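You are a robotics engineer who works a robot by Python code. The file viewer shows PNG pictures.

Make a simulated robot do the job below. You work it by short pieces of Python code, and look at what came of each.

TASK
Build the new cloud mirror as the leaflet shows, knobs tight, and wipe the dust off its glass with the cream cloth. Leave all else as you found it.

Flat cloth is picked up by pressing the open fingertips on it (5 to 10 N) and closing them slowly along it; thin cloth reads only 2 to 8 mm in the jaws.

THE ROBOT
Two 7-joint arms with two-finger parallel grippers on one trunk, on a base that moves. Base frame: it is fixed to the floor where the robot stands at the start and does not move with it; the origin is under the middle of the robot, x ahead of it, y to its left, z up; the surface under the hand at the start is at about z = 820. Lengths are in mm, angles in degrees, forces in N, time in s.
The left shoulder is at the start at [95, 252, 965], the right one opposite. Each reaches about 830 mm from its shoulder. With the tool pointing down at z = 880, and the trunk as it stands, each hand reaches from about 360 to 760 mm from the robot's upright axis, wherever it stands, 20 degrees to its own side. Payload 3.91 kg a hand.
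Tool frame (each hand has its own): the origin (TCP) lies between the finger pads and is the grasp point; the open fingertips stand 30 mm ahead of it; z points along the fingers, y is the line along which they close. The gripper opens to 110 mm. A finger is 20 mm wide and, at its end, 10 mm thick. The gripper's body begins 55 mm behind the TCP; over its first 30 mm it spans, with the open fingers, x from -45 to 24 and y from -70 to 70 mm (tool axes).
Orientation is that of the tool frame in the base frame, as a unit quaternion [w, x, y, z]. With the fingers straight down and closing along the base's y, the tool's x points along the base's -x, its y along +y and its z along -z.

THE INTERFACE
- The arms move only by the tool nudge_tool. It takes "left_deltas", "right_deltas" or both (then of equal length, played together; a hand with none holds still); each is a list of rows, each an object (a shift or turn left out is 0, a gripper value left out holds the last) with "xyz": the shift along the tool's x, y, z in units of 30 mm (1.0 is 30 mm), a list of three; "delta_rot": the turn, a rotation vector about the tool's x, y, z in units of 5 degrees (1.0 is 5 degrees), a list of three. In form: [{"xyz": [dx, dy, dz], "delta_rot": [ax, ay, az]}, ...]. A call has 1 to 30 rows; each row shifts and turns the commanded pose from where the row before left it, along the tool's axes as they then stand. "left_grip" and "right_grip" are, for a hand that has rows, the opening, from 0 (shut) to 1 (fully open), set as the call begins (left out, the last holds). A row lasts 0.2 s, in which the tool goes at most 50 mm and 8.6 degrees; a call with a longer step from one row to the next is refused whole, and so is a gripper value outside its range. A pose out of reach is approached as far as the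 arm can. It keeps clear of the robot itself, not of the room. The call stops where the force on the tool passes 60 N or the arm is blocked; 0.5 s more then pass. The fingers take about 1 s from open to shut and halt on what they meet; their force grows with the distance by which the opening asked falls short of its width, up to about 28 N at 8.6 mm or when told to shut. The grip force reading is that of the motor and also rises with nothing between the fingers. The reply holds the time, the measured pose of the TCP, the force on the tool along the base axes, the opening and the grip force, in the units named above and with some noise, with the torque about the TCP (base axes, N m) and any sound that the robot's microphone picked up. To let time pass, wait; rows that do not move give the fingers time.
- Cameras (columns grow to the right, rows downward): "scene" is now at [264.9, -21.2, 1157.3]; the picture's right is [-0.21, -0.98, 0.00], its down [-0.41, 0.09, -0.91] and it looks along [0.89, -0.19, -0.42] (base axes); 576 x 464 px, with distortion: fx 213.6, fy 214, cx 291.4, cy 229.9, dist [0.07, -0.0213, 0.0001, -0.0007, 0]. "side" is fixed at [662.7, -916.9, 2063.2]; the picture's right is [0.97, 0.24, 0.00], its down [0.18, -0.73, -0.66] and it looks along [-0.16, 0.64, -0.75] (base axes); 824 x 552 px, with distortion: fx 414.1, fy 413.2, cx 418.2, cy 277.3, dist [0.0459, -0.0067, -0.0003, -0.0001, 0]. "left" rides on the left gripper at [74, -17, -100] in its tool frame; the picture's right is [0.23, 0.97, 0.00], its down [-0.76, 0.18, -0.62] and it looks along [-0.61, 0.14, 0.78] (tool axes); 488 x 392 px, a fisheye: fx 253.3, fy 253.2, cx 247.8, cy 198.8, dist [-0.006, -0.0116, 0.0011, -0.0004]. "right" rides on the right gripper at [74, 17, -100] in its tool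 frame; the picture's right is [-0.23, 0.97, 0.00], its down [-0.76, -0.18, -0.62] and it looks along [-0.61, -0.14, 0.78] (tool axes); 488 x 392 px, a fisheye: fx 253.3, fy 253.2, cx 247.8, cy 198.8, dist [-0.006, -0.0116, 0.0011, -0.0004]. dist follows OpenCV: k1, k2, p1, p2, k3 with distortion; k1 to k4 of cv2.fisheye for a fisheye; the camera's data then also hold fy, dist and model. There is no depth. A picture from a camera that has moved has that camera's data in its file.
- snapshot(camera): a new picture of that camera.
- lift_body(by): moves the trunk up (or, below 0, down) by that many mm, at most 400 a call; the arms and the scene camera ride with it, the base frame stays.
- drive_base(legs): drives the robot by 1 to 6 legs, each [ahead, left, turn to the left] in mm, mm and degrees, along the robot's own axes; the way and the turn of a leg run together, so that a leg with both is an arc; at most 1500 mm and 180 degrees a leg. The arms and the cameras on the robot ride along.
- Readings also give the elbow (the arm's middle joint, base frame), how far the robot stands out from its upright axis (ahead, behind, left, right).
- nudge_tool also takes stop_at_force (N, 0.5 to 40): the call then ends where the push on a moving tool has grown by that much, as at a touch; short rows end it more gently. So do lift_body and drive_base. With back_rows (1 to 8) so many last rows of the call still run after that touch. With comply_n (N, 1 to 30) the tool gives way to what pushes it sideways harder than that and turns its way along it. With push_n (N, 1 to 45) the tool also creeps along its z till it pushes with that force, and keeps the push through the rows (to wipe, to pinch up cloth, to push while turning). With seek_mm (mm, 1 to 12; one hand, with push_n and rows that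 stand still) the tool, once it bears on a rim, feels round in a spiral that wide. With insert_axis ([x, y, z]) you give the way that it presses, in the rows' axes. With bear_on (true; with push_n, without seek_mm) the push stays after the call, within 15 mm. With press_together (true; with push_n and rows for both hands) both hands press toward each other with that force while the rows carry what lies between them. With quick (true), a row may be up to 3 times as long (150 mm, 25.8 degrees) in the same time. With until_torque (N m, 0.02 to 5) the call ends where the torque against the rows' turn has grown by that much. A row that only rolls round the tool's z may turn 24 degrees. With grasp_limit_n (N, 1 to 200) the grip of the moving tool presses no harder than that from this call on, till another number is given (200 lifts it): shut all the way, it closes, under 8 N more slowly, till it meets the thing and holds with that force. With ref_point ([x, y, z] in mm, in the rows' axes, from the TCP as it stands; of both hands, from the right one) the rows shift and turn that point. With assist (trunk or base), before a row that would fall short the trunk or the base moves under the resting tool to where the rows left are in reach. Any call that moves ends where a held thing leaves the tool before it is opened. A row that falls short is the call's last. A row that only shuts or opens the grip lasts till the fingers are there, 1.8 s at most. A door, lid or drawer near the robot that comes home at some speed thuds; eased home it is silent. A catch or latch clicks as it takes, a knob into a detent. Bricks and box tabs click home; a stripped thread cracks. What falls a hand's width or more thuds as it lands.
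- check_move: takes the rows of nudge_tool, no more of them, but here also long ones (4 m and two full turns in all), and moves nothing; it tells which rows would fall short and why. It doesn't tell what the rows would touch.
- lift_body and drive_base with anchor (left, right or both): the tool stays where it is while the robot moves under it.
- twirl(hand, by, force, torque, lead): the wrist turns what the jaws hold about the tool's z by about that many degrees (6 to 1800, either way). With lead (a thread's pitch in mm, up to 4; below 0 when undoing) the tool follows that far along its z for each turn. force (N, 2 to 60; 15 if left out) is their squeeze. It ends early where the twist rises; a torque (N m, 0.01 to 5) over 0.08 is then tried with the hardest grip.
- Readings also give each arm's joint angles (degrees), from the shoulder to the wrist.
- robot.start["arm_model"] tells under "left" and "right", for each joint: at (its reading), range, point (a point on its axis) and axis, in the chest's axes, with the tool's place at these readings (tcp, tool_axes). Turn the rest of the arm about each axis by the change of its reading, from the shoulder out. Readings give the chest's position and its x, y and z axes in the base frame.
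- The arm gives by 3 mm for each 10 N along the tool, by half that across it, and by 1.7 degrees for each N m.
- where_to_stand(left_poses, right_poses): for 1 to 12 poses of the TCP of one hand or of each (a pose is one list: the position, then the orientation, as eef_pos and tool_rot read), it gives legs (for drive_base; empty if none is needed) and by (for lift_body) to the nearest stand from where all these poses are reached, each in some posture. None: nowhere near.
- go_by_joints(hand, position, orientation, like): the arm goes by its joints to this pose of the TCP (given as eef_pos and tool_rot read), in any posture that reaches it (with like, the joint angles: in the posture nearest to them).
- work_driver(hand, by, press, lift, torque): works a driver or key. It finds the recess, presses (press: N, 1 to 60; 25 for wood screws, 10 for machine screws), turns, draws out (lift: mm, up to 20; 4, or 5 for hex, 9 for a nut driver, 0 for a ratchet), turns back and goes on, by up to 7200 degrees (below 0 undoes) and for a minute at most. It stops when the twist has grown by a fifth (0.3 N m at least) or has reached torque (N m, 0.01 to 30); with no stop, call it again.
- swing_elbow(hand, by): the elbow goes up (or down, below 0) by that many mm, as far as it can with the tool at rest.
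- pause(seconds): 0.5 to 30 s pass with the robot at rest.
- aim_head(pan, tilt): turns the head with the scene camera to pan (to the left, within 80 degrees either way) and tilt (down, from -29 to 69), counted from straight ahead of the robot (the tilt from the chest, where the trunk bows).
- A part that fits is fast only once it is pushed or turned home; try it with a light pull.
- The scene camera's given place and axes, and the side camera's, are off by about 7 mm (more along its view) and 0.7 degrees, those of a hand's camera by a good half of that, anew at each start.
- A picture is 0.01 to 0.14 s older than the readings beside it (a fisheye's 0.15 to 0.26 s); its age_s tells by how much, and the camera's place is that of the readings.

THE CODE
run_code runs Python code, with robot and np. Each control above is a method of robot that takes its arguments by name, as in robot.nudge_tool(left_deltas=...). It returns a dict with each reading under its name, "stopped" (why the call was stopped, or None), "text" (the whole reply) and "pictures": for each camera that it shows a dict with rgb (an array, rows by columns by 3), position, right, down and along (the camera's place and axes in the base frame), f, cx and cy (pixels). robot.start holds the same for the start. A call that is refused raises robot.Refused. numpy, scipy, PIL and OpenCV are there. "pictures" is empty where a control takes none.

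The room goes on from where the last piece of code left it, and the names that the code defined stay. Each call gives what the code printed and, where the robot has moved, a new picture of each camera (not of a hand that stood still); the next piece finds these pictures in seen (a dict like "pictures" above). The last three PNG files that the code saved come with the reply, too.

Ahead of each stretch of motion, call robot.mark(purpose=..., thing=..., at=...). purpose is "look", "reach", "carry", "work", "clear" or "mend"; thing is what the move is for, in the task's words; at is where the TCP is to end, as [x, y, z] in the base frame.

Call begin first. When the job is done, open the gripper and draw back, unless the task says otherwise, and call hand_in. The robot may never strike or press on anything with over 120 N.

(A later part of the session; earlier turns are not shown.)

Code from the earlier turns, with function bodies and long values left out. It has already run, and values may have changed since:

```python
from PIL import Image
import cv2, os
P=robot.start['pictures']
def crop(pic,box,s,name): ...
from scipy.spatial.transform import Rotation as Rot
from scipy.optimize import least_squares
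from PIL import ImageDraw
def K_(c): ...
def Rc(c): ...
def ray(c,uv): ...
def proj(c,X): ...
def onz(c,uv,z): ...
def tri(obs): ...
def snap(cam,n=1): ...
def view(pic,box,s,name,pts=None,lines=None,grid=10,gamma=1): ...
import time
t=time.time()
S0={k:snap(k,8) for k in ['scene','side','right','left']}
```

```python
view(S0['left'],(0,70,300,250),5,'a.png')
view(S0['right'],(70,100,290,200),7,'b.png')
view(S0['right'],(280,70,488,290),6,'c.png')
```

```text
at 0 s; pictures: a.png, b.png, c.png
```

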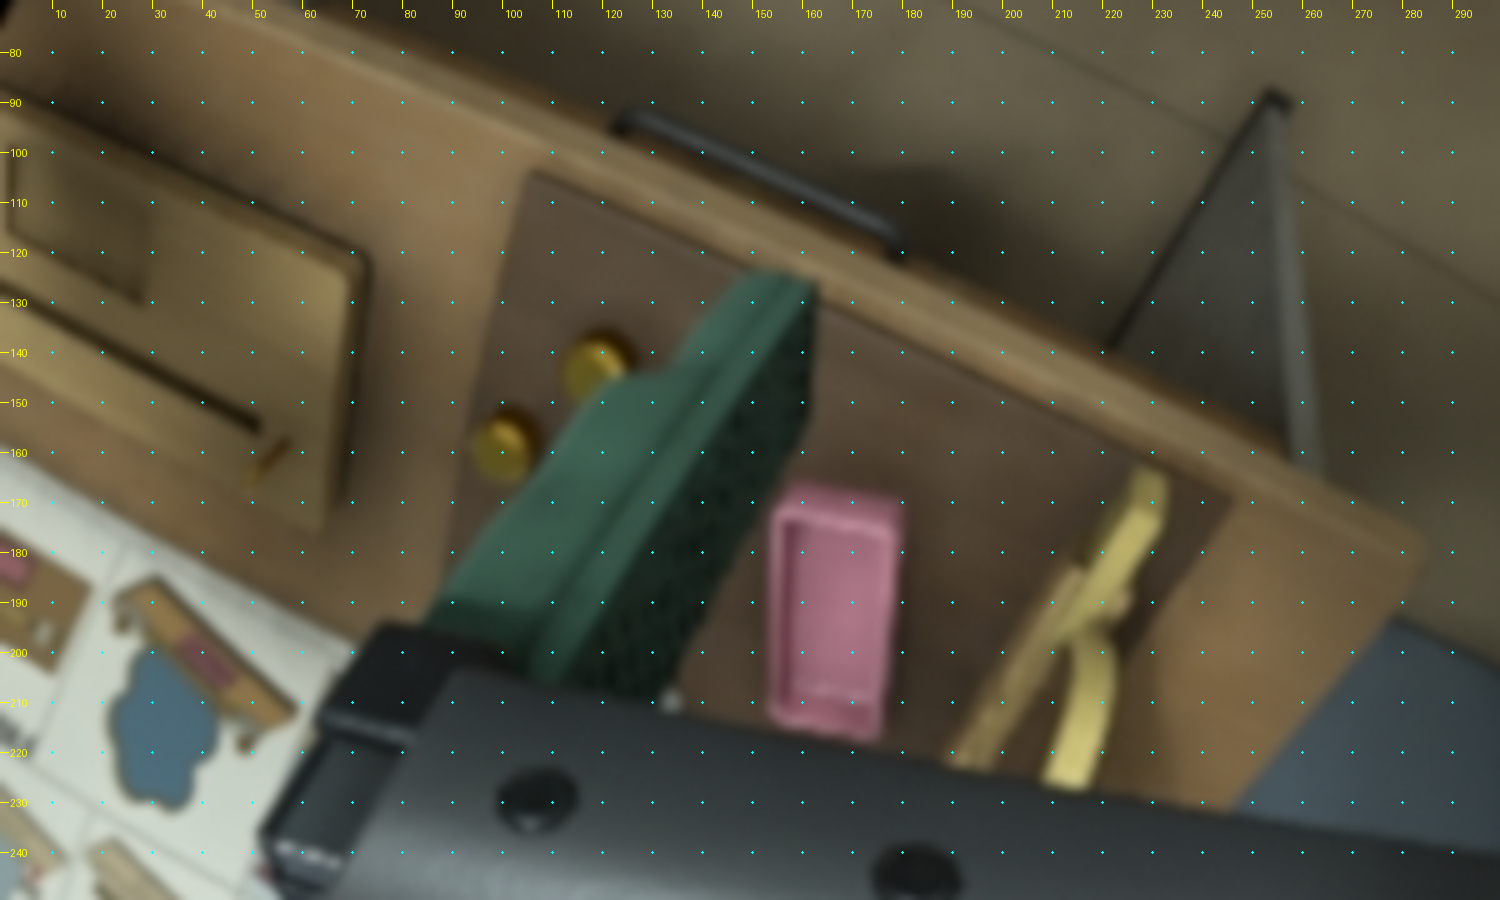

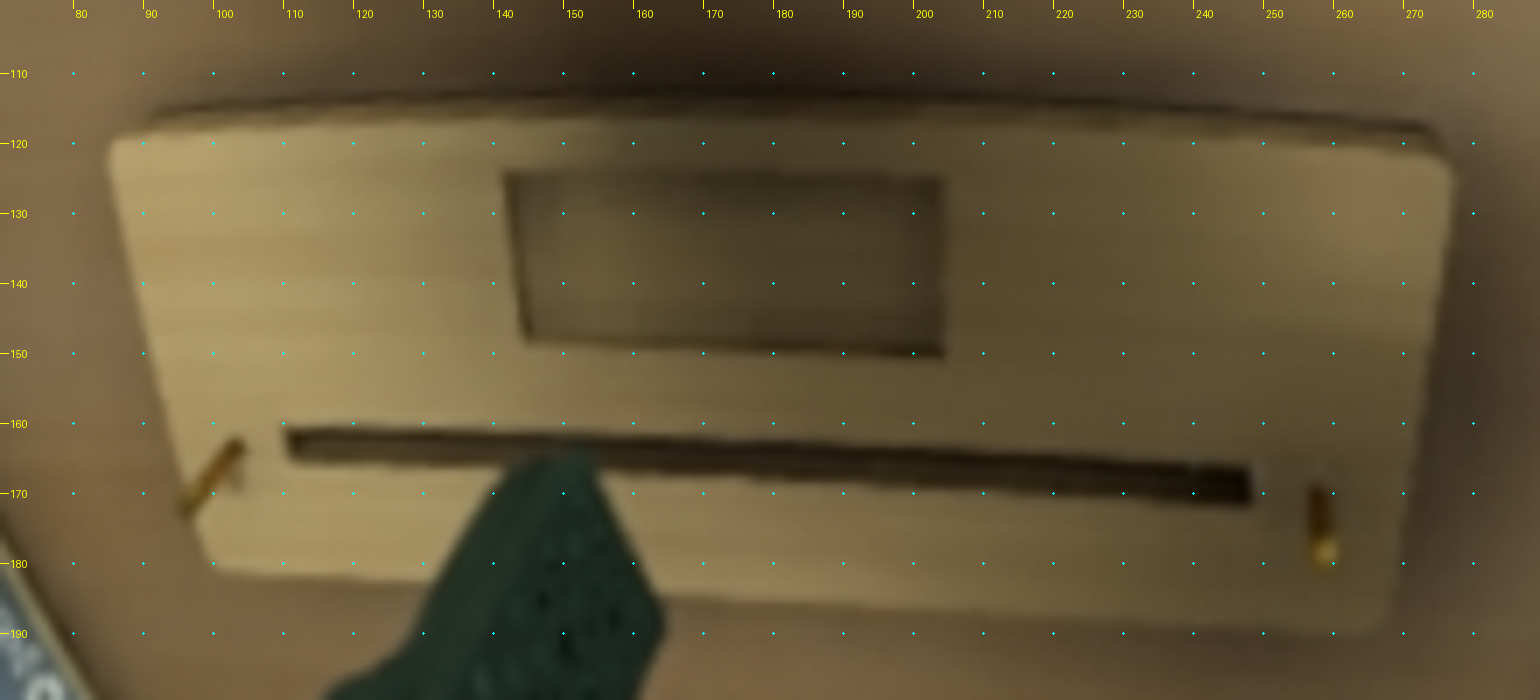

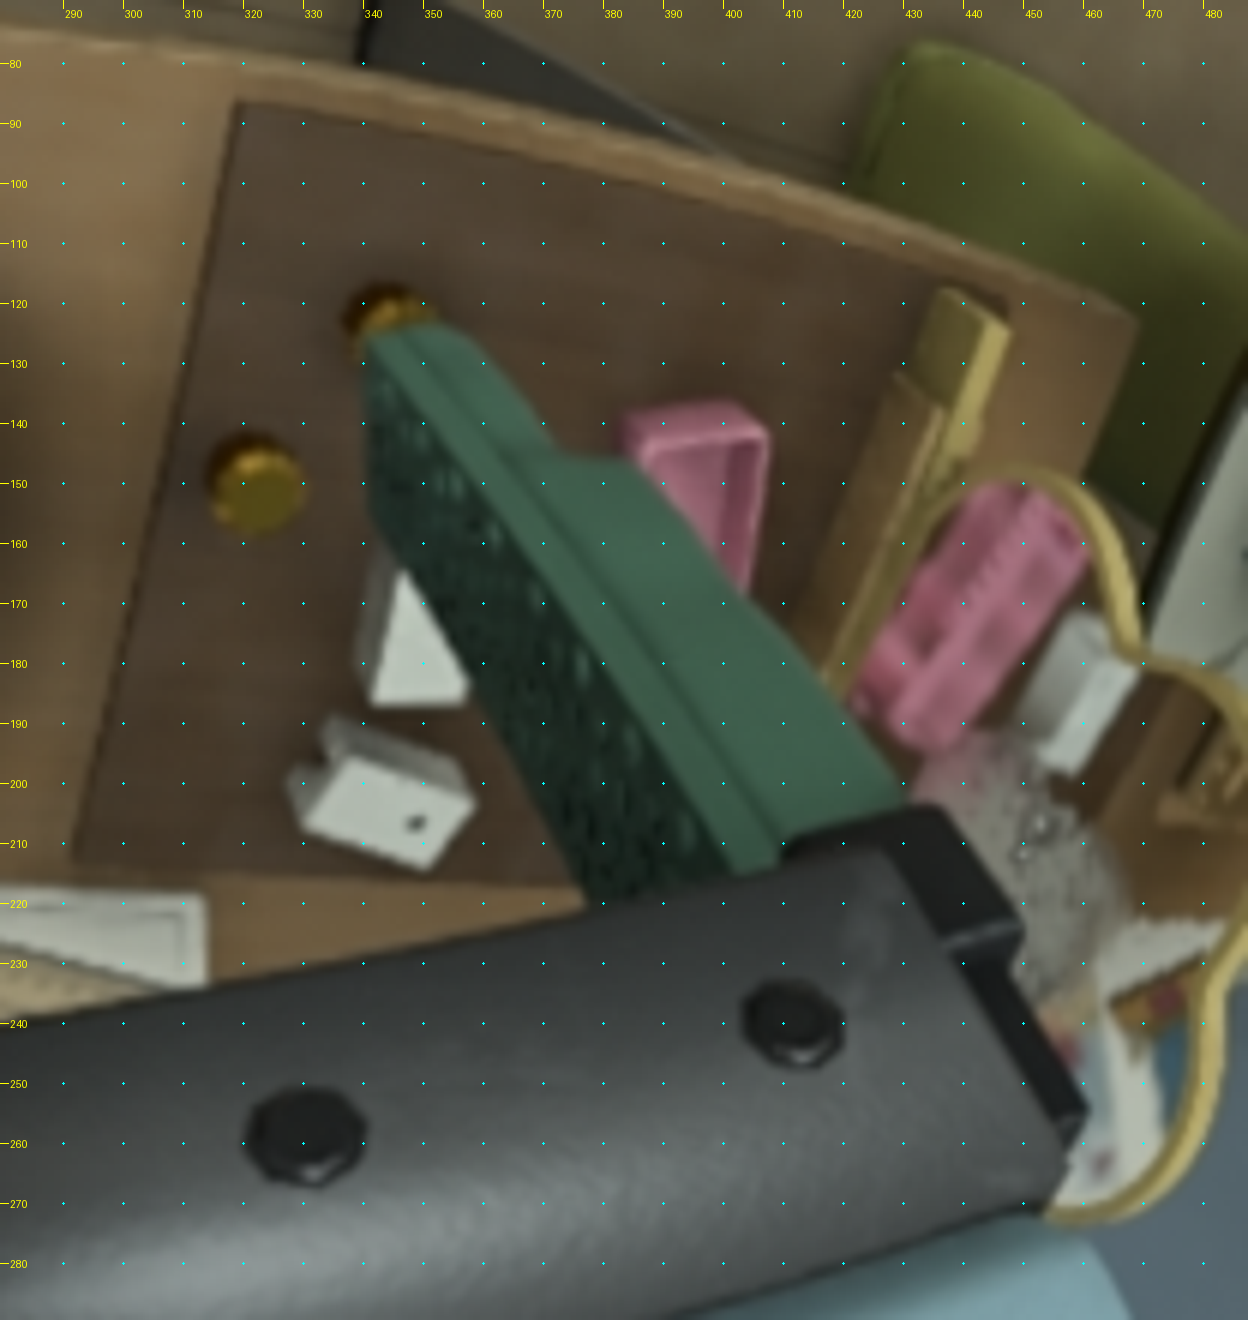

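```python
PICS={k+'0':(k,S0[k]) for k in S0}
OBS=[]
def add(pn,box,s,d,sig=0.5):
    for n,(x,y) in d.items(): OBS.append((pn,n,np.array([x/s+box[0]-.5,y/s+box[1]-.5]),sig))
add('scene0',(340,230),6,dict(sFL=(204,210),sNL=(209,227),sFR=(936,259),sNR=(957,277),rFL=(449,283),rFR=(771,306),rNR=(866,398),rNL=(507,369),stLt=(179,143),stLb=(167,217),stRt=(1033,195),stRb=(996,270)))
add('scene0',(170,150),6,dict(mNL=(110,948),mNR=(1014,1014),mFR=(960,587),kA=(843,825),kB=(926,742),h1=(763,685),h2=(732,577),tFL=(475,631),tFR=(587,625),tNR=(610,774),tNL=(481,783),fNL=(180,872),fNR=(217,877),fFL=(430,510),fFR=(457,510),c1NL=(724,708),c1NR=(805,707),c1FL=(723,635),c1FR=(797,635),c2a=(688,590),c2b=(713,557),c2c=(823,576)))
add('side0',(425,255),7,dict(mNR=(84,673),mFR=(606,948),kA=(243,621),kB=(312,716),h1=(419,633),h2=(611,686),c1NL=(398,595),c1FL=(511,637),c1FR=(488,686),c1NR=(377,645),c2a=(606,647),c2b=(659,689),c2c=(582,759),c2d=(530,715),tNL=(371,427),tFL=(581,475),tFR=(568,549),tNR=(352,502),fNL=(341,267),fNR=(330,281),fFL=(828,493),fFR=(819,507)))
add('side0',(375,360),7,dict(sNL=(623,243),sFL=(646,256),sFR=(330,813),sNR=(304,797),rNL=(386,301),rFL=(484,358),rFR=(351,582),rNR=(250,519),stLt=(656,190),stLb=(651,219),stRt=(294,818),stRb=(295,847)))
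add('right0',(70,100),7,dict(sNR=(283,427),sFR=(290,461),sNL=(1252,466),sFL=(1252,506),rNR=(502,172),rFR=(524,343),rNL=(946,178),rFL=(945,358),stLb=(1318,490),stLt=(1325,556),stRb=(237,445),stRt=(187,511)))
add('right0',(280,70),6,dict(mNR=(236,100),mFR=(72,862),kB=(261,497),h2=(417,823),c2d=(345,756),c2a=(476,800),c2b=(428,870),c2c=(301,825),c1FR=(371,705),c1FL=(465,705),fNR=(991,317),fNL=(1011,331)))
add('left0',(0,70),5,dict(mNR=(531,171),mNL=(1236,497),kA=(592,375),kB=(500,455),tNR=(775,503),tNL=(897,526),tFL=(878,739),tFR=(770,720),fNR=(1133,507),fNL=(1162,517),stLb=(286,441),stLt=(250,480),rFL=(143,305),rFR=(8,232)),0.8)
CAMS=['scene','side','left','right']
CAL={k:np.zeros(6) for k in CAMS}
def corr(cam,c,p=None):
    p=CAL[cam] if p is None else p
    R=Rc(c); d=dict(c); d['position']=c['position']+p[:3]@R
    R2=Rot.from_rotvec(np.radians(p[3:])).as_matrix().T@R
    d['right'],d['down'],d['along']=R2; return d
PTS={}; FIXED={}
LEVELS=[['sFL','sNL','sFR','sNR','rFL','rFR','rNR','rNL','stLb','stRb'],['mNL','mNR','mFR'],['kA','kB'],['stLt','stRt'],['h1','h2','c1NL','c1NR','c1FL','c1FR','c2a','c2b','c2c','c2d'],['tFL','tFR','tNR','tNL'],['fNL','fNR','fFL','fFR']]
ZFIX={}
PERPIC={}
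def BA(verbose=True):
    names=sorted({o[1] for o in OBS if o[1] not in FIXED and sum(p[1]==o[1] for p in OBS)>1})
    pns=sorted({o[0] for o in OBS})
    for n in names:
        if n not in PTS: PTS[n]=tri([(corr(*PICS[o[0]]),o[2]) for o in OBS if o[1]==n])[0]
    x0=np.r_[np.concatenate([CAL[k] for k in CAMS]),np.zeros(6*len(pns)),np.concatenate([PTS[n] for n in names])]
    o0=24+6*len(pns)
    grp={pn:[o for o in OBS if o[0]==pn and (o[1] in names or o[1] in FIXED)] for pn in pns}
    def f(x,rep=False):
        Pt=dict(zip(names,x[o0:].reshape(-1,3))); Pt.update(FIXED); r=[]
        for i,k in enumerate(CAMS):
            s=np.array([4,4,6,.45,.45,.45])*(1 if i<2 else .55); r.append(x[6*i:6*i+6]/s)
        for j,pn in enumerate(pns):
            cam,c=PICS[pn]; i=CAMS.index(cam); pp=x[24+6*j:30+6*j]
            r.append(pp/np.array([.4,.4,.4,.06,.06,.06]))
            cc=corr(cam,c,x[6*i:6*i+6]+pp); g=grp[pn]
            e=proj(cc,[Pt[o[1]] for o in g])-np.array([o[2] for o in g])
            if rep: print(pn,'rms %.2f'%np.sqrt((e**2).mean()),[(o[1],v.round(1).tolist()) for o,v in zip(g,e) if np.abs(v).max()>2.2*o[3]])
            r.append((e/np.array([o[3] for o in g])[:,None]).ravel())
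        for L in LEVELS:
            z=np.array([Pt[n][2] for n in L if n in Pt])
            if len(z)>1: r.append((z-z.mean())/.3)
        for n,(z,s) in ZFIX.items(): r.append([(Pt[n][2]-z)/s])
        return np.concatenate(r)
    s=least_squares(f,x0,loss='soft_l1',f_scale=2); x=s.x
    for i,k in enumerate(CAMS): CAL[k]=x[6*i:6*i+6]
    for j,pn in enumerate(pns): PERPIC[pn]=x[24+6*j:30+6*j]
    PTS.update(zip(names,x[o0:].reshape(-1,3)))
    sd=np.sqrt(np.diag(np.linalg.inv(s.jac.T@s.jac)))
    f(x,True)
    for i,k in enumerate(CAMS): print(k,CAL[k],'+-',sd[6*i:6*i+6])
    if verbose:
        for n,e in zip(names,sd[o0:].reshape(-1,3)): print(n,PTS[n].round(1),e.round(1))
BA()
```

```text
left0 rms 0.43 []
right0 rms 0.20 []
scene0 rms 0.23 []
side0 rms 0.23 []
scene [-3.76  6.84  3.11  0.01 -0.36 -0.26] +- [2.36 2.86 2.59 0.22 0.22 0.15]
side [-0.91 -1.32  1.39  0.29  0.   -0.4 ] +- [3.63 3.77 5.6  0.18 0.17 0.23]
left [-0.63  1.78 -5.98 -0.09 -0.22  0.03] +- [1.95 1.99 3.09 0.21 0.23 0.17]
right [-0.75 -0.36  2.69 -0.06 -0.14 -0.14] +- [1.81 1.84 2.76 0.19 0.18 0.16]
c1FL [ 742.8 -113.4  851.3] [3.3 2.2 3.7]
c1FR [ 735.8 -145.7  851.3] [3.3 2.2 3.7]
c1NL [ 686.4 -103.   851.3] [3.3 2.3 3.7]
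c1NR [ 680.5 -134.7  851.3] [3.2 2.2 3.7]
c2a [ 786.6 -106.6  851.2] [3.6 2.3 3.7]
c2b [ 814.9 -123.7  851.3] [3.7 2.3 3.7]
c2c [ 782.8 -171.1  851.3] [3.5 2.2 3.7]
c2d [ 756.  -155.   851.3] [3.4 2.3 3.7]
fFL [885.4  10.9 856.7] [4.2 3.  3.9]
fFR [881.6  -1.7 856.8] [4.2 2.8 3.9]
fNL [627.1  89.6 856.8] [3.1 2.6 3.9]
fNR [622.4  78.3 856.9] [3.  2.5 3.9]
h1 [ 699.3 -122.1  851.3] [3.3 2.3 3.7]
h2 [ 791.9 -128.5  851.2] [3.6 2.3 3.7]
kA [ 615.3 -132.   845.7] [3.  2.1 3.8]
kB [ 656.7 -177.4  845.7] [3.  2.  3.8]
mFR [ 805.8 -250.3  824.3] [3.6 2.3 3.9]
mNL [633.  117.1 824.3] [3.3 2.8 3.9]
mNR [ 543.7 -167.8  824.3] [2.6 2.  3.9]
rFL [ 611.2 -379.6  841. ] [2.8 2.3 3.6]
rFR [ 577.7 -486.   841. ] [2.8 2.6 3.6]
rNL [ 564.8 -364.4  841. ] [2.7 2.2 3.6]
rNR [ 531.3 -471.4  841. ] [2.7 2.6 3.6]
sFL [ 672.1 -315.   841. ] [3.  2.2 3.6]
sFR [ 590.3 -574.2  841. ] [2.9 3.  3.6]
sNL [ 660.7 -311.7  841. ] [3.  2.2 3.6]
sNR [ 579.6 -570.5  841. ] [2.9 3.  3.6]
stLb [ 671.  -297.4  841. ] [3.  2.2 3.6]
stLt [ 670.1 -296.8  874.7] [3.  2.1 3.6]
stRb [ 580.4 -589.1  841. ] [2.9 3.1 3.6]
stRt [ 580.4 -588.4  874.7] [2.9 3.  3.6]
tFL [765.5  -7.8 851.6] [3.7 2.5 3.8]
tFR [763.7 -56.  851.6] [3.6 2.4 3.8]
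tNL [657.1  -6.4 851.6] [3.3 2.3 3.8]
tNR [654.4 -53.7 851.6] [3.2 2.2 3.8]
at 0 s; pictures: none, as the robot has not moved
```

```python
def C(pn): 
    cam,c=PICS[pn]; return corr(cam,c,CAL[cam]+PERPIC.get(pn,0))
ang=lambda a,b: np.degrees(np.arctan2(*(PTS[b]-PTS[a])[[1,0]]))
dist=lambda a,b: np.linalg.norm(PTS[b]-PTS[a])
for a,b in [('sFR','sFL'),('sNR','sNL'),('stRt','stLt'),('stRb','stLb'),('rFR','rFL'),('rNR','rNL'),('rNR','rFR'),('mNR','mNL'),('mNR','mFR'),('fNL','fFL'),('fNR','fFR'),('tNL','tFL'),('tNR','tFR'),('tNR','tNL'),('c1NL','c1FL'),('c1NR','c1FR'),('c2a','c2d'),('c2b','c2c'),('c2a','c2b')]: print(a,b,round(ang(a,b),2),round(dist(a,b),1))
YAW=-17.4
U=np.array([np.cos(np.radians(YAW)),np.sin(np.radians(YAW)),0]);V=np.array([-U[1],U[0],0]);Z=np.array([0,0,1.])
D=np.array([U,V,Z])
d2b=lambda p: np.array(p,float)@D
b2d=lambda p: np.array(p,float)@D.T
for n in PTS: print(n,b2d(PTS[n]).round(1),end='; ')
def ortho(c,o,ex,ey,xr,yr,s,grid=20):
    xs=np.arange(xr[0],xr[1],np.sign(xr[1]-xr[0])/s); ys=np.arange(yr[0],yr[1],np.sign(yr[1]-yr[0])/s)
    X,Y=np.meshgrid(xs,ys); Pp=np.array(o)+X.reshape(-1,1)*ex+Y.reshape(-1,1)*ey
    Xc=(Pp-c['position'])@Rc(c).T
    if c['model']=='fisheye': uv=proj(c,Pp)
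    else:
        x=Xc[:,0]/Xc[:,2];y=Xc[:,1]/Xc[:,2];r2=x*x+y*y;k=c['dist'];g=1+k[0]*r2+k[1]*r2*r2
        uv=np.c_[c['f']*(x*g+2*k[2]*x*y+k[3]*(r2+2*x*x))+c['cx'],c['fy']*(y*g+k[2]*(r2+2*y*y)+2*k[3]*x*y)+c['cy']]
    uv=uv.reshape(len(ys),len(xs),2).astype(np.float32)
    im=Image.fromarray(cv2.remap(c['rgb'],uv[...,0],uv[...,1],cv2.INTER_CUBIC)); d=ImageDraw.Draw(im)
    if grid:
        gx=[g for g in range(-2000,2000,grid) if min(xr)<g<max(xr)]; gy=[g for g in range(-2000,2000,grid) if min(yr)<g<max(yr)]
        for g in gx:
            x=abs(g-xr[0])*s; d.text((x-8,2),str(g),fill='yellow')
            for h in gy:
                y=abs(h-yr[0])*s; d.point([(x,y),(x+1,y),(x-1,y),(x,y+1),(x,y-1)],fill='cyan')
        for h in gy: d.text((2,abs(h-yr[0])*s-5),str(h),fill='yellow')
    return im
def hcat(ims,name):
    o=Image.new('RGB',(sum(i.width for i in ims),max(i.height for i in ims)));x=0
    for i in ims: o.paste(i,(x,0)); x+=i.width
    o.save(name)
hcat([ortho(C(p),263*V,U,Z,(550,860),(1080,810),2) for p in ['scene0','side0','right0']],'a.png')
ortho(C('side0'),822*Z,V,U,(450,-800),(1150,450),1.2,50).save('b.png')
view(S0['side'],(220,130,480,430),4,'c.png',grid=20)
```

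```text
sFR sFL 72.49 271.7
sNR sNL 72.61 271.2
stRt stLt 72.91 305.1
stRb stLb 72.74 305.4
rFR rFL 72.53 111.6
rNR rNL 72.61 112.1
rNR rFR -17.47 48.6
mNR mNL 72.6 298.6
mNR mFR -17.47 274.7
fNL fFL -16.94 270.0
fNR fFR -17.17 271.2
tNL tFL -0.75 108.4
tNR tFR -1.23 109.3
tNR tNL 86.83 47.3
c1NL c1FL -10.45 57.4
c1NR c1FR -11.29 56.4
c2a c2d -122.33 57.3
c2b c2c -124.11 57.2
c2a c2b -31.27 33.1
c1FL [742.7 113.9 851.3]; c1FR [745.7  81.  851.3]; c1NL [685.8 107.  851.3]; c1NR [689.7  75.  851.3]; c2a [782.5 133.5 851.2]; c2b [814.6 125.6 851.3]; c2c [798.1  70.9 851.3]; c2d [767.7  78.2 851.3]; fFL [841.6 275.1 856.7]; fFR [841.7 262.  856.8]; fNL [571.6 273.  856.8]; fNR [570.5 260.9 856.9]; h1 [703.8  92.6 851.3]; h2 [794.1 114.1 851.2]; kA [626.6  58.1 845.7]; kB [679.7  27.1 845.7]; mFR [843.8   2.1 824.3]; mNL [569.  301.  824.3]; mNR [569.    2.5 824.3]; rFL [ 696.7 -179.4  841. ]; rFR [ 696.6 -291.   841. ]; rNL [ 648.  -178.8  841. ]; rNR [ 648.  -290.9  841. ]; sFL [735.5 -99.7 841. ]; sFR [ 735.  -371.4  841. ]; sNL [723.7 -99.9 841. ]; sNR [ 723.7 -371.1  841. ]; stLb [729.2 -83.2 841. ]; stLt [728.2 -82.9 874.7]; stRb [ 730.  -388.6  841. ]; stRt [ 729.8 -387.9  874.7]; tFL [732.8 221.5 851.6]; tFR [745.5 174.9 851.6]; tNL [628.9 190.4 851.6]; tNR [640.5 144.5 851.6];
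at 0 s; pictures: a.png, b.png, c.png
```

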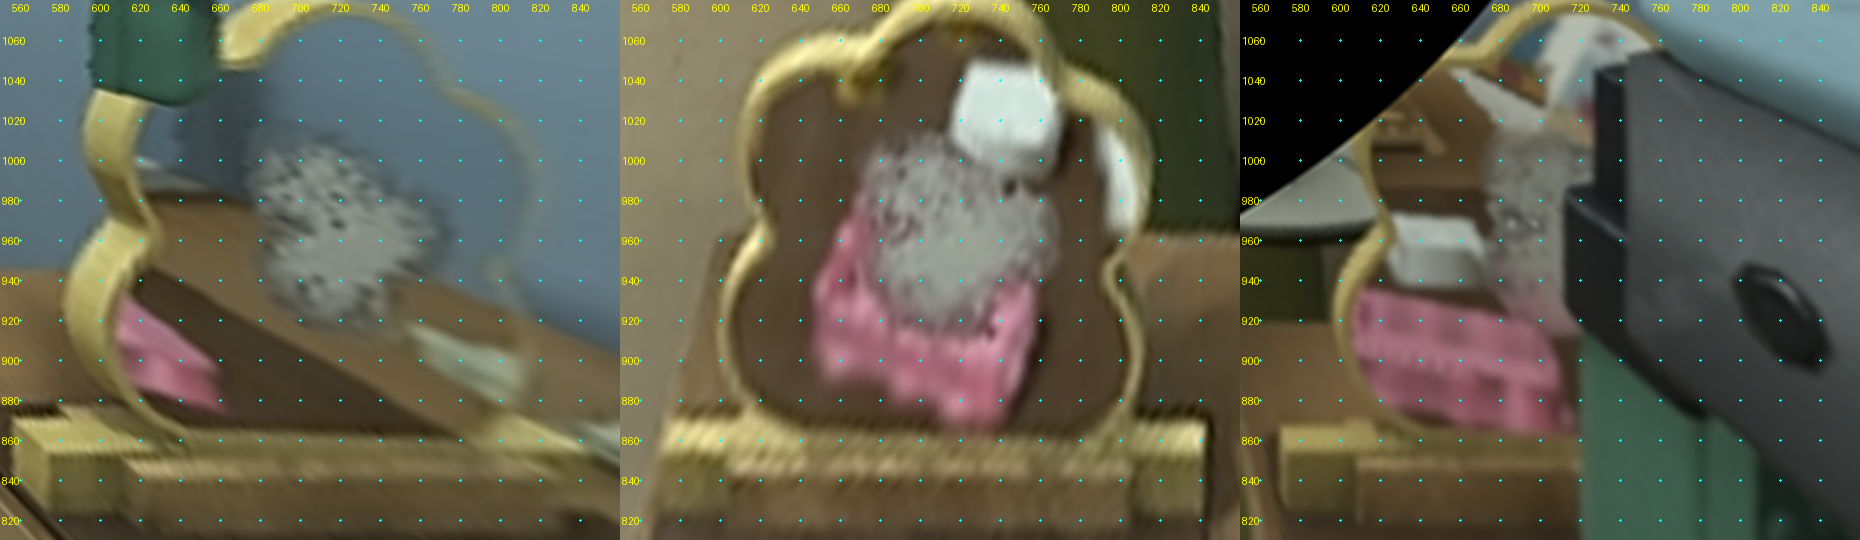

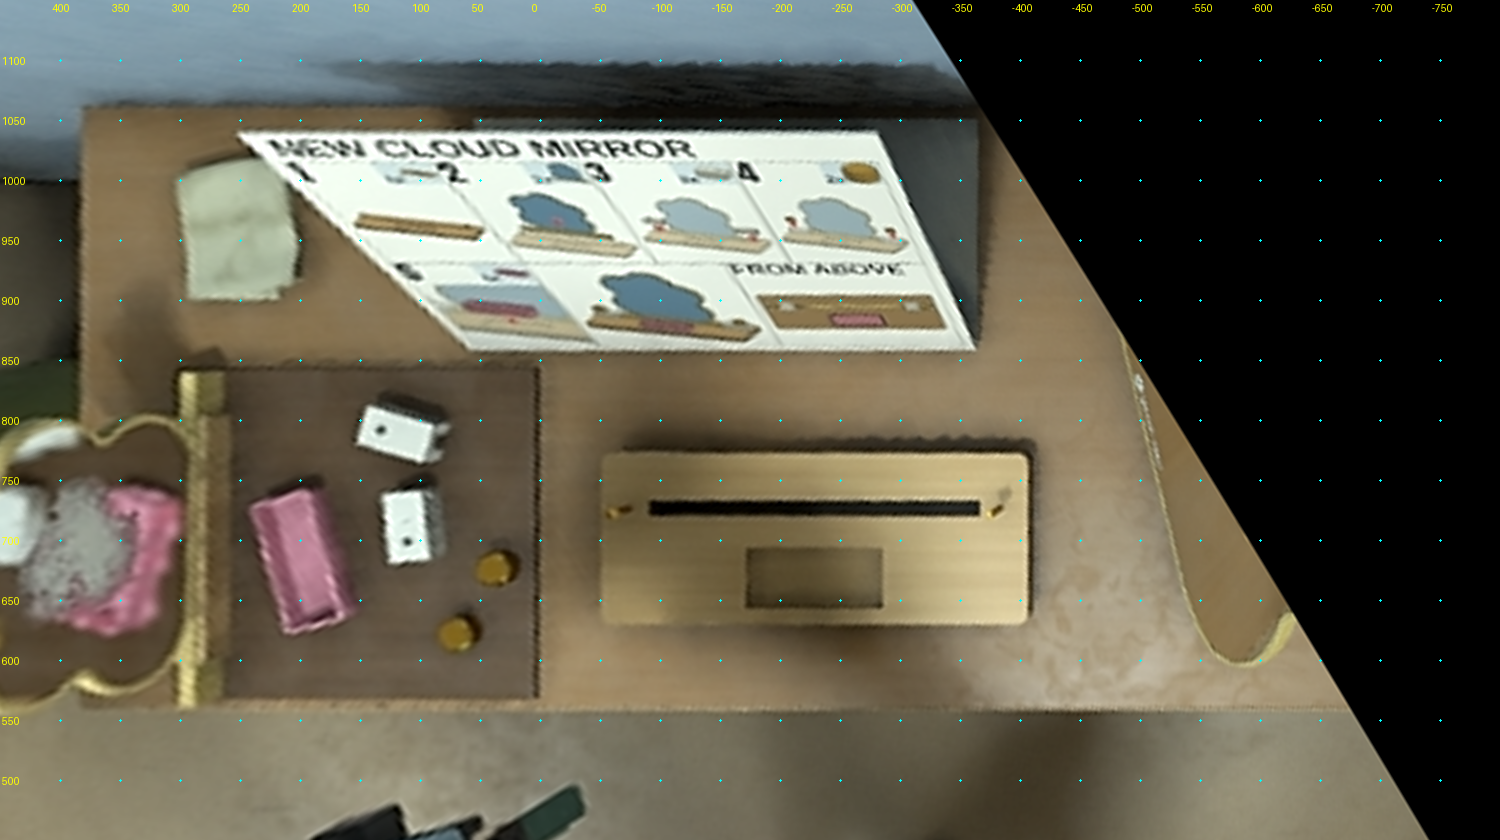

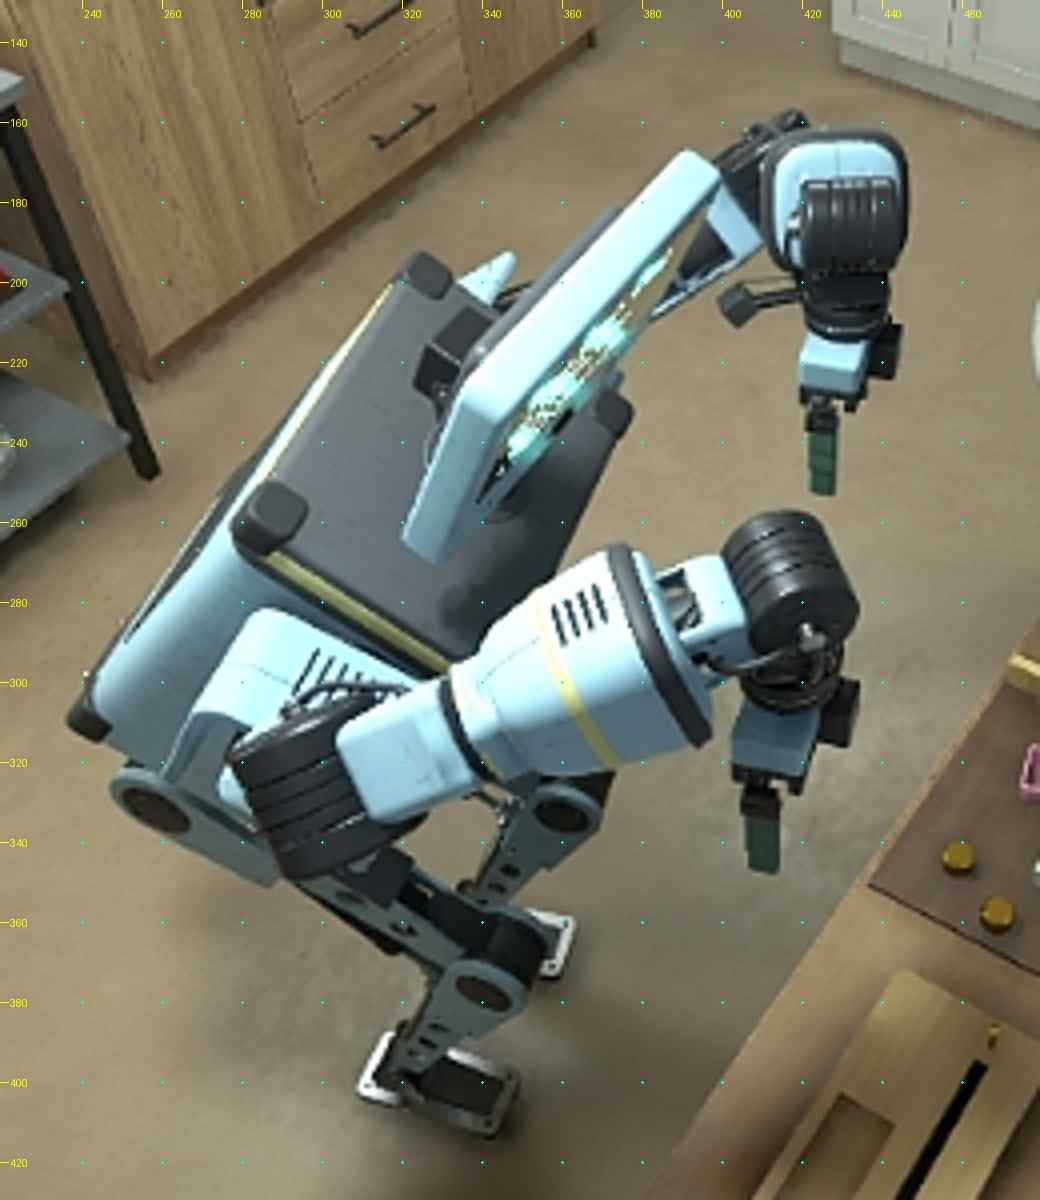

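```python
AM=robot.start['arm_model']
ST={k:v for k,v in robot.start.items() if k not in('pictures','arm_model')}
def q2R(q): return Rot.from_quat([q[1],q[2],q[3],q[0]]).as_matrix()
def R2q(R):
    q=Rot.from_matrix(R).as_quat(); return [q[3],q[0],q[1],q[2]]
Rz=lambda a: Rot.from_euler('z',a,degrees=True).as_matrix()
Ry=lambda a: Rot.from_euler('y',a,degrees=True).as_matrix()
Rx=lambda a: Rot.from_euler('x',a,degrees=True).as_matrix()
R0=np.diag([-1.,1,-1])
def ori(yaw,tilt=0):
    # yaw from the desk's u axis; tilt>0: fingers point ahead (away from the camera side)
    return Rz(YAW+yaw)@Ry(-tilt)@R0
def rv(a,t):
    Kx=np.array([[0,-a[2],a[1]],[a[2],0,-a[0]],[-a[1],a[0],0]]); return np.eye(3)+np.sin(t)*Kx+(1-np.cos(t))*Kx@Kx
for h in AM:
    for k in ['at','range','point','axis','tcp','tool_axes']: AM[h][k]=np.array(AM[h][k],float)
    AM[h]['axis']/=np.linalg.norm(AM[h]['axis'],axis=1)[:,None]
def fk(h,q):
    m=AM[h]; R=np.eye(3); t=np.zeros(3); pts=[];ax=[]
    for i in range(7):
        pts.append(R@m['point'][i]+t); ax.append(R@m['axis'][i])
        Ri=rv(m['axis'][i],np.radians(q[i]-m['at'][i])); ti=m['point'][i]-Ri@m['point'][i]
        t=R@ti+t; R=R@Ri
    return R@m['tcp']+t, R@m['tool_axes'].T, np.array(pts), np.array(ax)
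def ik(h,p,R,chest,q0,w=0.02):
    cp,cR=chest; pc=cR.T@(p-cp); Rcc=cR.T@R; rg=AM[h]['range']; mid=rg.mean(1); half=(rg[:,1]-rg[:,0])/2
    def f(q):
        a,b,_,_=fk(h,q); return np.r_[(a-pc),200*Rot.from_matrix(b@Rcc.T).as_rotvec(),w*100*((q-mid)/half)**3]
    s=least_squares(f,np.clip(q0,rg[:,0]+.1,rg[:,1]-.1),bounds=(rg[:,0],rg[:,1]),max_nfev=60)
    return s.x,np.linalg.norm(s.fun[:6]),cp+fk(h,s.x)[2]@cR.T
def chest_now(): return np.array(ST['chest position']),np.array(ST['chest axes']).T
def chest_at(u,v,hd,x=79,z=977,bow=37.6):
    Rr=Rz(YAW+hd); return d2b([u,v,0])+Rr@np.array([x,0,z]),Rr@Ry(bow)
print(ori(0,20)[:,2], fk('left',AM['left']['at'])[1])
pose=lambda p,y,t:list(d2b(p))+R2q(ori(y,t))
LP=[((705,267,1056),0,25),((729,-235,1110),-90,25),((729,-235,1056),-90,25),((794,114,860),-106,18),((729,-80,920),-90,18),((729,-80,900),-30,18),((729,-80,900),-150,18),((672,-235,880),-90,20)]
RP=[((700,93,860),6,18),((700,93,930),6,18),((680,27,860),30,18),((729,-392,920),90,18),((729,-392,900),150,18),((729,-392,900),30,18)]
r=robot.where_to_stand(left_poses=[pose(*a) for a in LP],right_poses=[pose(*a) for a in RP]); print(r)
r=robot.where_to_stand(left_poses=[pose(*a) for a in LP+[((960,245,852),0,0)]],right_poses=[pose(*a) for a in RP]); print(r)
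for ch in [chest_at(270,-70,0),chest_at(290,-70,0,50,1120,22)]:
    for h,PP,q0 in [('left',LP+[((960,245,852),0,0)],[90,40,-50,80,-50,80,-90]),('right',RP,[60,60,50,80,80,-80,60])]:
        for p,y,t in PP:
            q,e,pts=ik(h,d2b(p),ori(y,t),ch,np.array(q0,float)); print(h,p,y,t,q.round(0),round(e,1),b2d(pts[3]).round(0))
```

```text
[ 0.33 -0.1  -0.94] [[-0.79 -0.    0.61]
 [-0.    1.   -0.  ]
 [-0.61 -0.   -0.79]]
{'stopped': None, 'text': 'legs: [[300.0, -150.0, 0.0], [0.0, 0.0, -15.0]]\nby: 200.0', 'legs': [[300.0, -150.0, 0.0], [0.0, 0.0, -15.0]], 'by': 200.0, 'pictures': {}}
{'stopped': None, 'text': 'legs: [[300.0, -150.0, 0.0], [0.0, 0.0, -15.0]]\nby: 100.0', 'legs': [[300.0, -150.0, 0.0], [0.0, 0.0, -15.0]], 'by': 100.0, 'pictures': {}}
left (705, 267, 1056) 0 25 [ 150.   67.  -63.  118.  -78.  112. -126.] 0.0 [ 504.  477. 1037.]
left (729, -235, 1110) -90 25 [ 143.  -12.  -48.   71.  -90.  103. -172.] 40.3 [ 669.   91. 1069.]
left (729, -235, 1056) -90 25 [ 138.   -9.  -54.   78.  -90.   99. -172.] 32.3 [ 681.  104. 1042.]
left (794, 114, 860) -106 18 [ 109.   33.  -48.  120.  -89.  115. -172.] 147.1 [646. 347. 890.]
left (729, -80, 920) -90 18 [ 121.   14.  -58.  108.  -90.  104. -172.] 25.1 [693. 238. 942.]
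left (729, -80, 900) -30 18 [ 141.   18.  -83.  112.  -90.   88. -115.] 0.0 [ 681.  256. 1046.]
left (729, -80, 900) -150 18 [141.  15. -87.  92. -60.  90. 108.] 0.0 [ 685.  240. 1042.]
left (672, -235, 880) -90 20 [ 134.   -3.  -80.   95.  -86.   79. -170.] 0.0 [ 693.  134. 1009.]
left (960, 245, 852) 0 0 [ 136.   30.  -93.   51.  -85.   96. -159.] 0.0 [ 664.  325. 1009.]
right (700, 93, 860) 6 18 [141. -13. -89.  89.  86. -90.  96.] 0.0 [ 674. -220. 1042.]
right (700, 93, 930) 6 18 [149. -13. -84.  84.  93. -94.  92.] 0.0 [ 660. -220. 1084.]
right (680, 27, 860) 30 18 [139.   2. -86. 109.  84. -86.  78.] 0.0 [ 692. -305. 1032.]
right (729, -392, 920) 90 18 [130.  70. -69. 112. 113. -99. -43.] 0.0 [ 504. -625.  982.]
right (729, -392, 900) 150 18 [ 170.  -23.  129.   99. -136.  -90.  156.] 20.3 [ 610. -213. 1164.]
right (729, -392, 900) 30 18 [125.  74. -64. 125.  96. -93.  22.] 0.0 [ 483. -635.  973.]
left (705, 267, 1056) 0 25 [ 119.   79.  -72.  135.  -92.   93. -125.] 0.0 [ 450.  503. 1132.]
left (729, -235, 1110) -90 25 [ 118.   -4.  -67.   87.  -90.   87. -172.] 27.0 [ 686.  133. 1157.]
left (729, -235, 1056) -90 25 [ 117.   -1.  -76.   90.  -90.   79. -172.] 24.0 [ 689.  147. 1148.]
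left (794, 114, 860) -106 18 [ 142.   31. -147.  122. -118.   26. -172.] 94.9 [ 626.  341. 1235.]
left (729, -80, 920) -90 18 [ 125.   21. -106.  114.  -90.   57. -172.] 25.6 [ 674.  273. 1175.]
left (729, -80, 900) -30 18 [ 116.   17. -100.  115. -107.   74. -109.] 0.0 [ 684.  254. 1133.]
left (729, -80, 900) -150 18 [114.  15. -97.  94. -71.  78. 105.] 0.0 [ 687.  242. 1118.]
left (672, -235, 880) -90 20 [ 110.   -3.  -98.   96.  -96.   63. -170.] 0.0 [ 689.  136. 1099.]
left (960, 245, 852) 0 0 [ 107.   29.  -94.   48.  -89.   82. -161.] 0.0 [ 663.  317. 1083.]
right (700, 93, 860) 6 18 [106. -13. -97.  88.  67. -86.  97.] 0.0 [ 674. -218. 1077.]
right (700, 93, 930) 6 18 [118. -13. -96.  89.  78. -85.  98.] 0.0 [ 674. -218. 1145.]
right (680, 27, 860) 30 18 [107.   2. -98. 108.  65. -80.  80.] 0.0 [ 691. -302. 1080.]
right (729, -392, 920) 90 18 [ 98.  73. -76. 116. 100. -80. -49.] 0.0 [ 480. -633. 1089.]
right (729, -392, 900) 150 18 [ 104.  -23.   87.   92.  -95. -115.  140.] 60.4 [ 673. -219. 1068.]
right (729, -392, 900) 30 18 [ 76.  75. -56. 128.  76. -77.  20.] 0.0 [ 458. -637. 1061.]
at 0 s; pictures: scene, side
```

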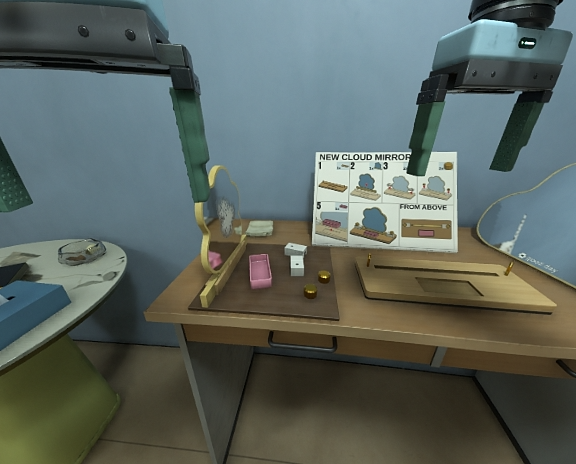

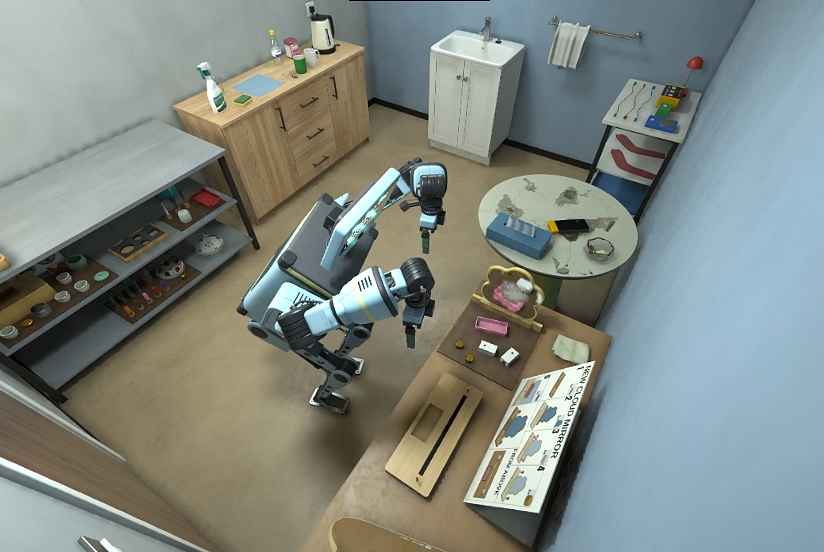

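```python
def upd(r,show=True):
    global ST
    ST.update({k:v for k,v in r.items() if k!='pictures'})
    if show: print(r['text'])
    return r
robot.mark(purpose='reach',thing='new cloud mirror',at=d2b([712,267,1058]).round().tolist())
upd(robot.lift_body(by=200))
```

```text
time: 3.0
left_eef_pos: [459.2, 81.9, 1326.8]
left_tool_rot: [-0.001, 0.0, 1.0, 0.0]
left_force: [1.3, -1.5, 0.0]
left_torque: [0.01, -0.01, -0.01]
left_opening: 109.8
left_grasp_force: 0.1
left_joint angles: [153.2, 15.3, -86.0, 69.1, -57.3, 115.1, -117.4]
left_elbow: [310.2, 312.8, 1371.9]
right_eef_pos: [496.9, -278.3, 1338.0]
right_tool_rot: [0.013, 0.001, 1.0, 0.003]
right_force: [-0.4, -0.4, -0.1]
right_torque: [0.0, 0.03, 0.0]
right_opening: 109.9
right_grasp_force: 0.0
right_joint angles: [-17.3, 146.4, 73.7, 66.7, 122.4, -114.8, 34.9]
right_elbow: [256.3, -413.3, 1377.8]
trunk travel left (down, up): [-424.0, 90.0]
robot x, y, heading: [-0.2, -1.4, 0.1]
stands out: [545.0, 280.0, 381.0, 487.0]
chest position: [38.0, -0.1, 1172.6]
chest axes: [[0.9127, 0.0001, -0.4087], [0.0, 1.0, 0.0001], [0.4087, -0.0001, 0.9127]]
head pan, tilt: [-12.3, 24.8]
at 3 s; pictures: scene, right, left, side
```

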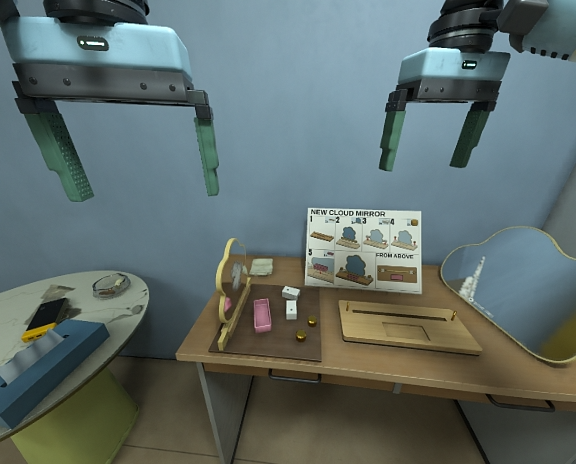

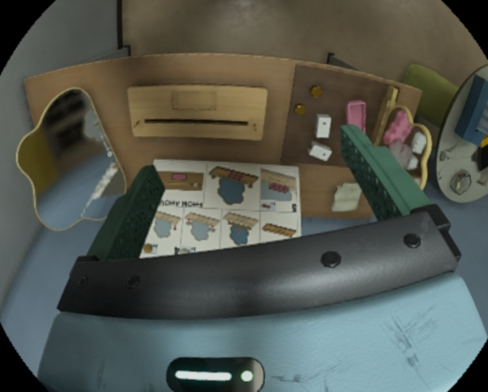

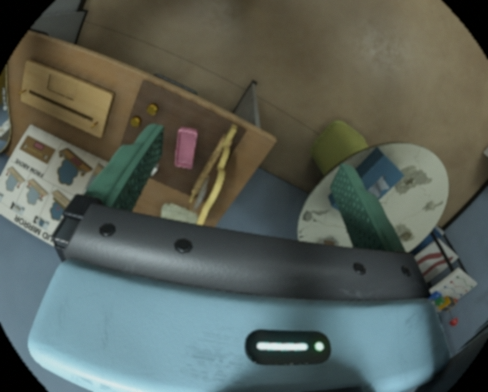

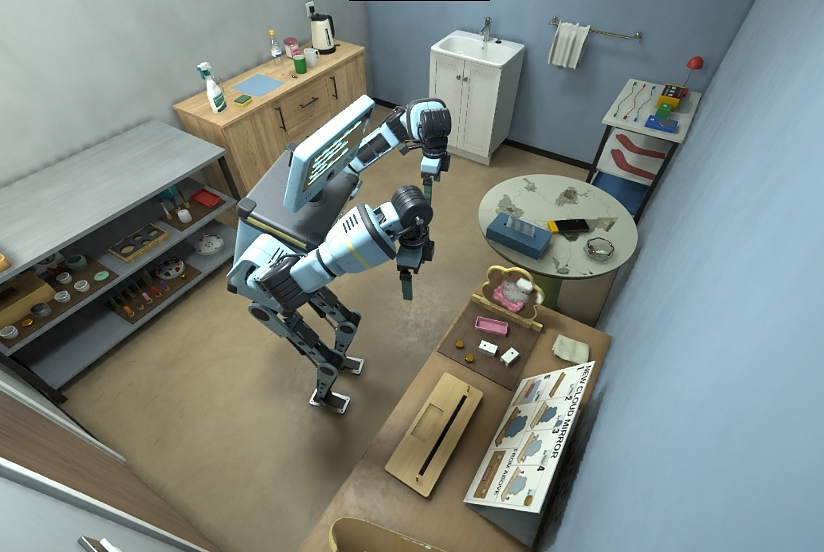

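```python
for k in ['scene','right','left']: PICS[k+'1']=(k,snap(k,3))
upd(robot.drive_base(legs=[[273,-71,-17.5]]),False)
upd(robot.aim_head(pan=0,tilt=50))
for k in ['scene','right','left','side']: PICS[k+'2']=(k,snap(k,4))
print(b2d([*ST['robot x, y, heading'][:2],0]), b2d(C('scene2')['position']), C('scene2')['along'])
```

```text
time: 6.7
left_eef_pos: [720.0, -167.6, 1328.7]
left_tool_rot: [0.0, 0.15, 0.989, 0.0]
left_force: [0.8, 0.2, 0.6]
left_torque: [0.02, 0.02, -0.01]
left_opening: 109.8
left_grasp_force: 0.1
left_joint angles: [153.3, 15.3, -85.9, 69.0, -57.3, 115.1, -117.3]
left_elbow: [648.8, 92.4, 1371.5]
right_eef_pos: [650.7, -522.4, 1340.5]
right_tool_rot: [0.014, 0.151, 0.988, 0.001]
right_force: [-0.9, -0.3, 0.8]
right_torque: [0.03, -0.04, -0.01]
right_opening: 109.9
right_grasp_force: 0.1
right_joint angles: [-17.2, 146.5, 73.7, 66.6, 122.4, -114.9, 34.8]
right_elbow: [384.7, -576.4, 1377.8]
trunk travel left (down, up): [-425.0, 90.0]
robot x, y, heading: [259.6, -110.6, -17.1]
stands out: [544.0, 280.0, 381.0, 487.0]
chest position: [296.1, -122.2, 1171.5]
chest axes: [[0.8721, -0.2698, -0.4083], [0.2955, 0.9553, 0.0], [0.3901, -0.1206, 0.9128]]
head pan, tilt: [-0.1, 50.1]
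[280.79 -27.91   0.  ] [ 460.81  -23.11 1321.82] [ 0.61 -0.18 -0.77]
at 7 s; pictures: scene, right, left, side
```

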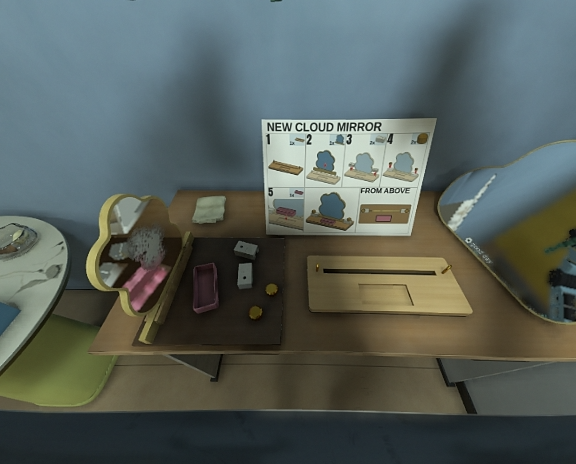

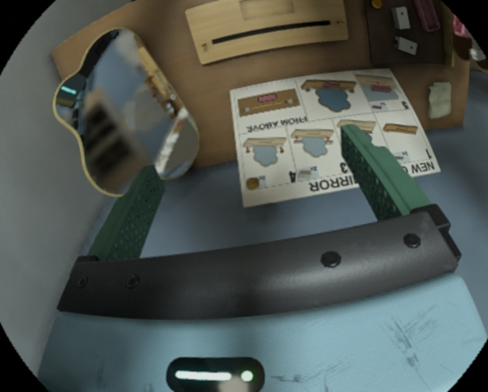

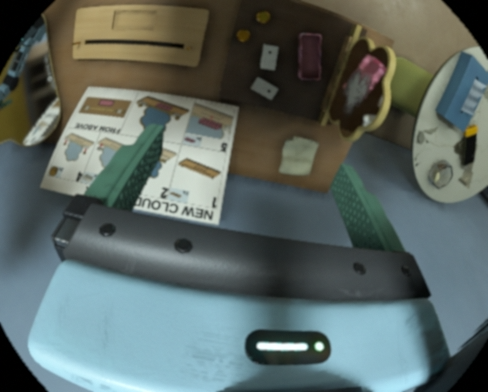

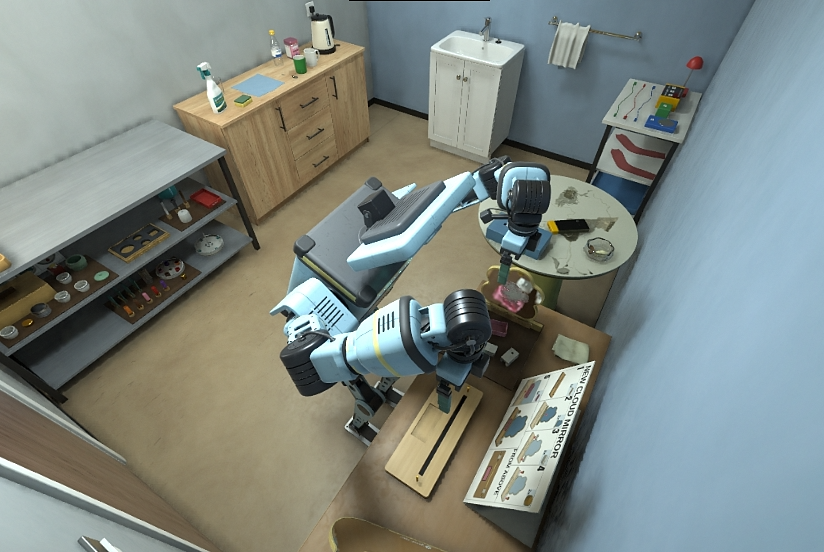

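```python
allp=lambda: np.array(list(PTS.values()))
view(C('scene2'),(80,180,300,360),7,'a.png',pts=allp(),gamma=.7)
view(C('scene2'),(255,110,480,325),6,'b.png',pts=allp(),gamma=.9)
view(C('left2'),(60,0,410,180),5,'c.png',pts=allp(),gamma=.7)
```

```text
at 7 s; pictures: a.png, b.png, c.png
```

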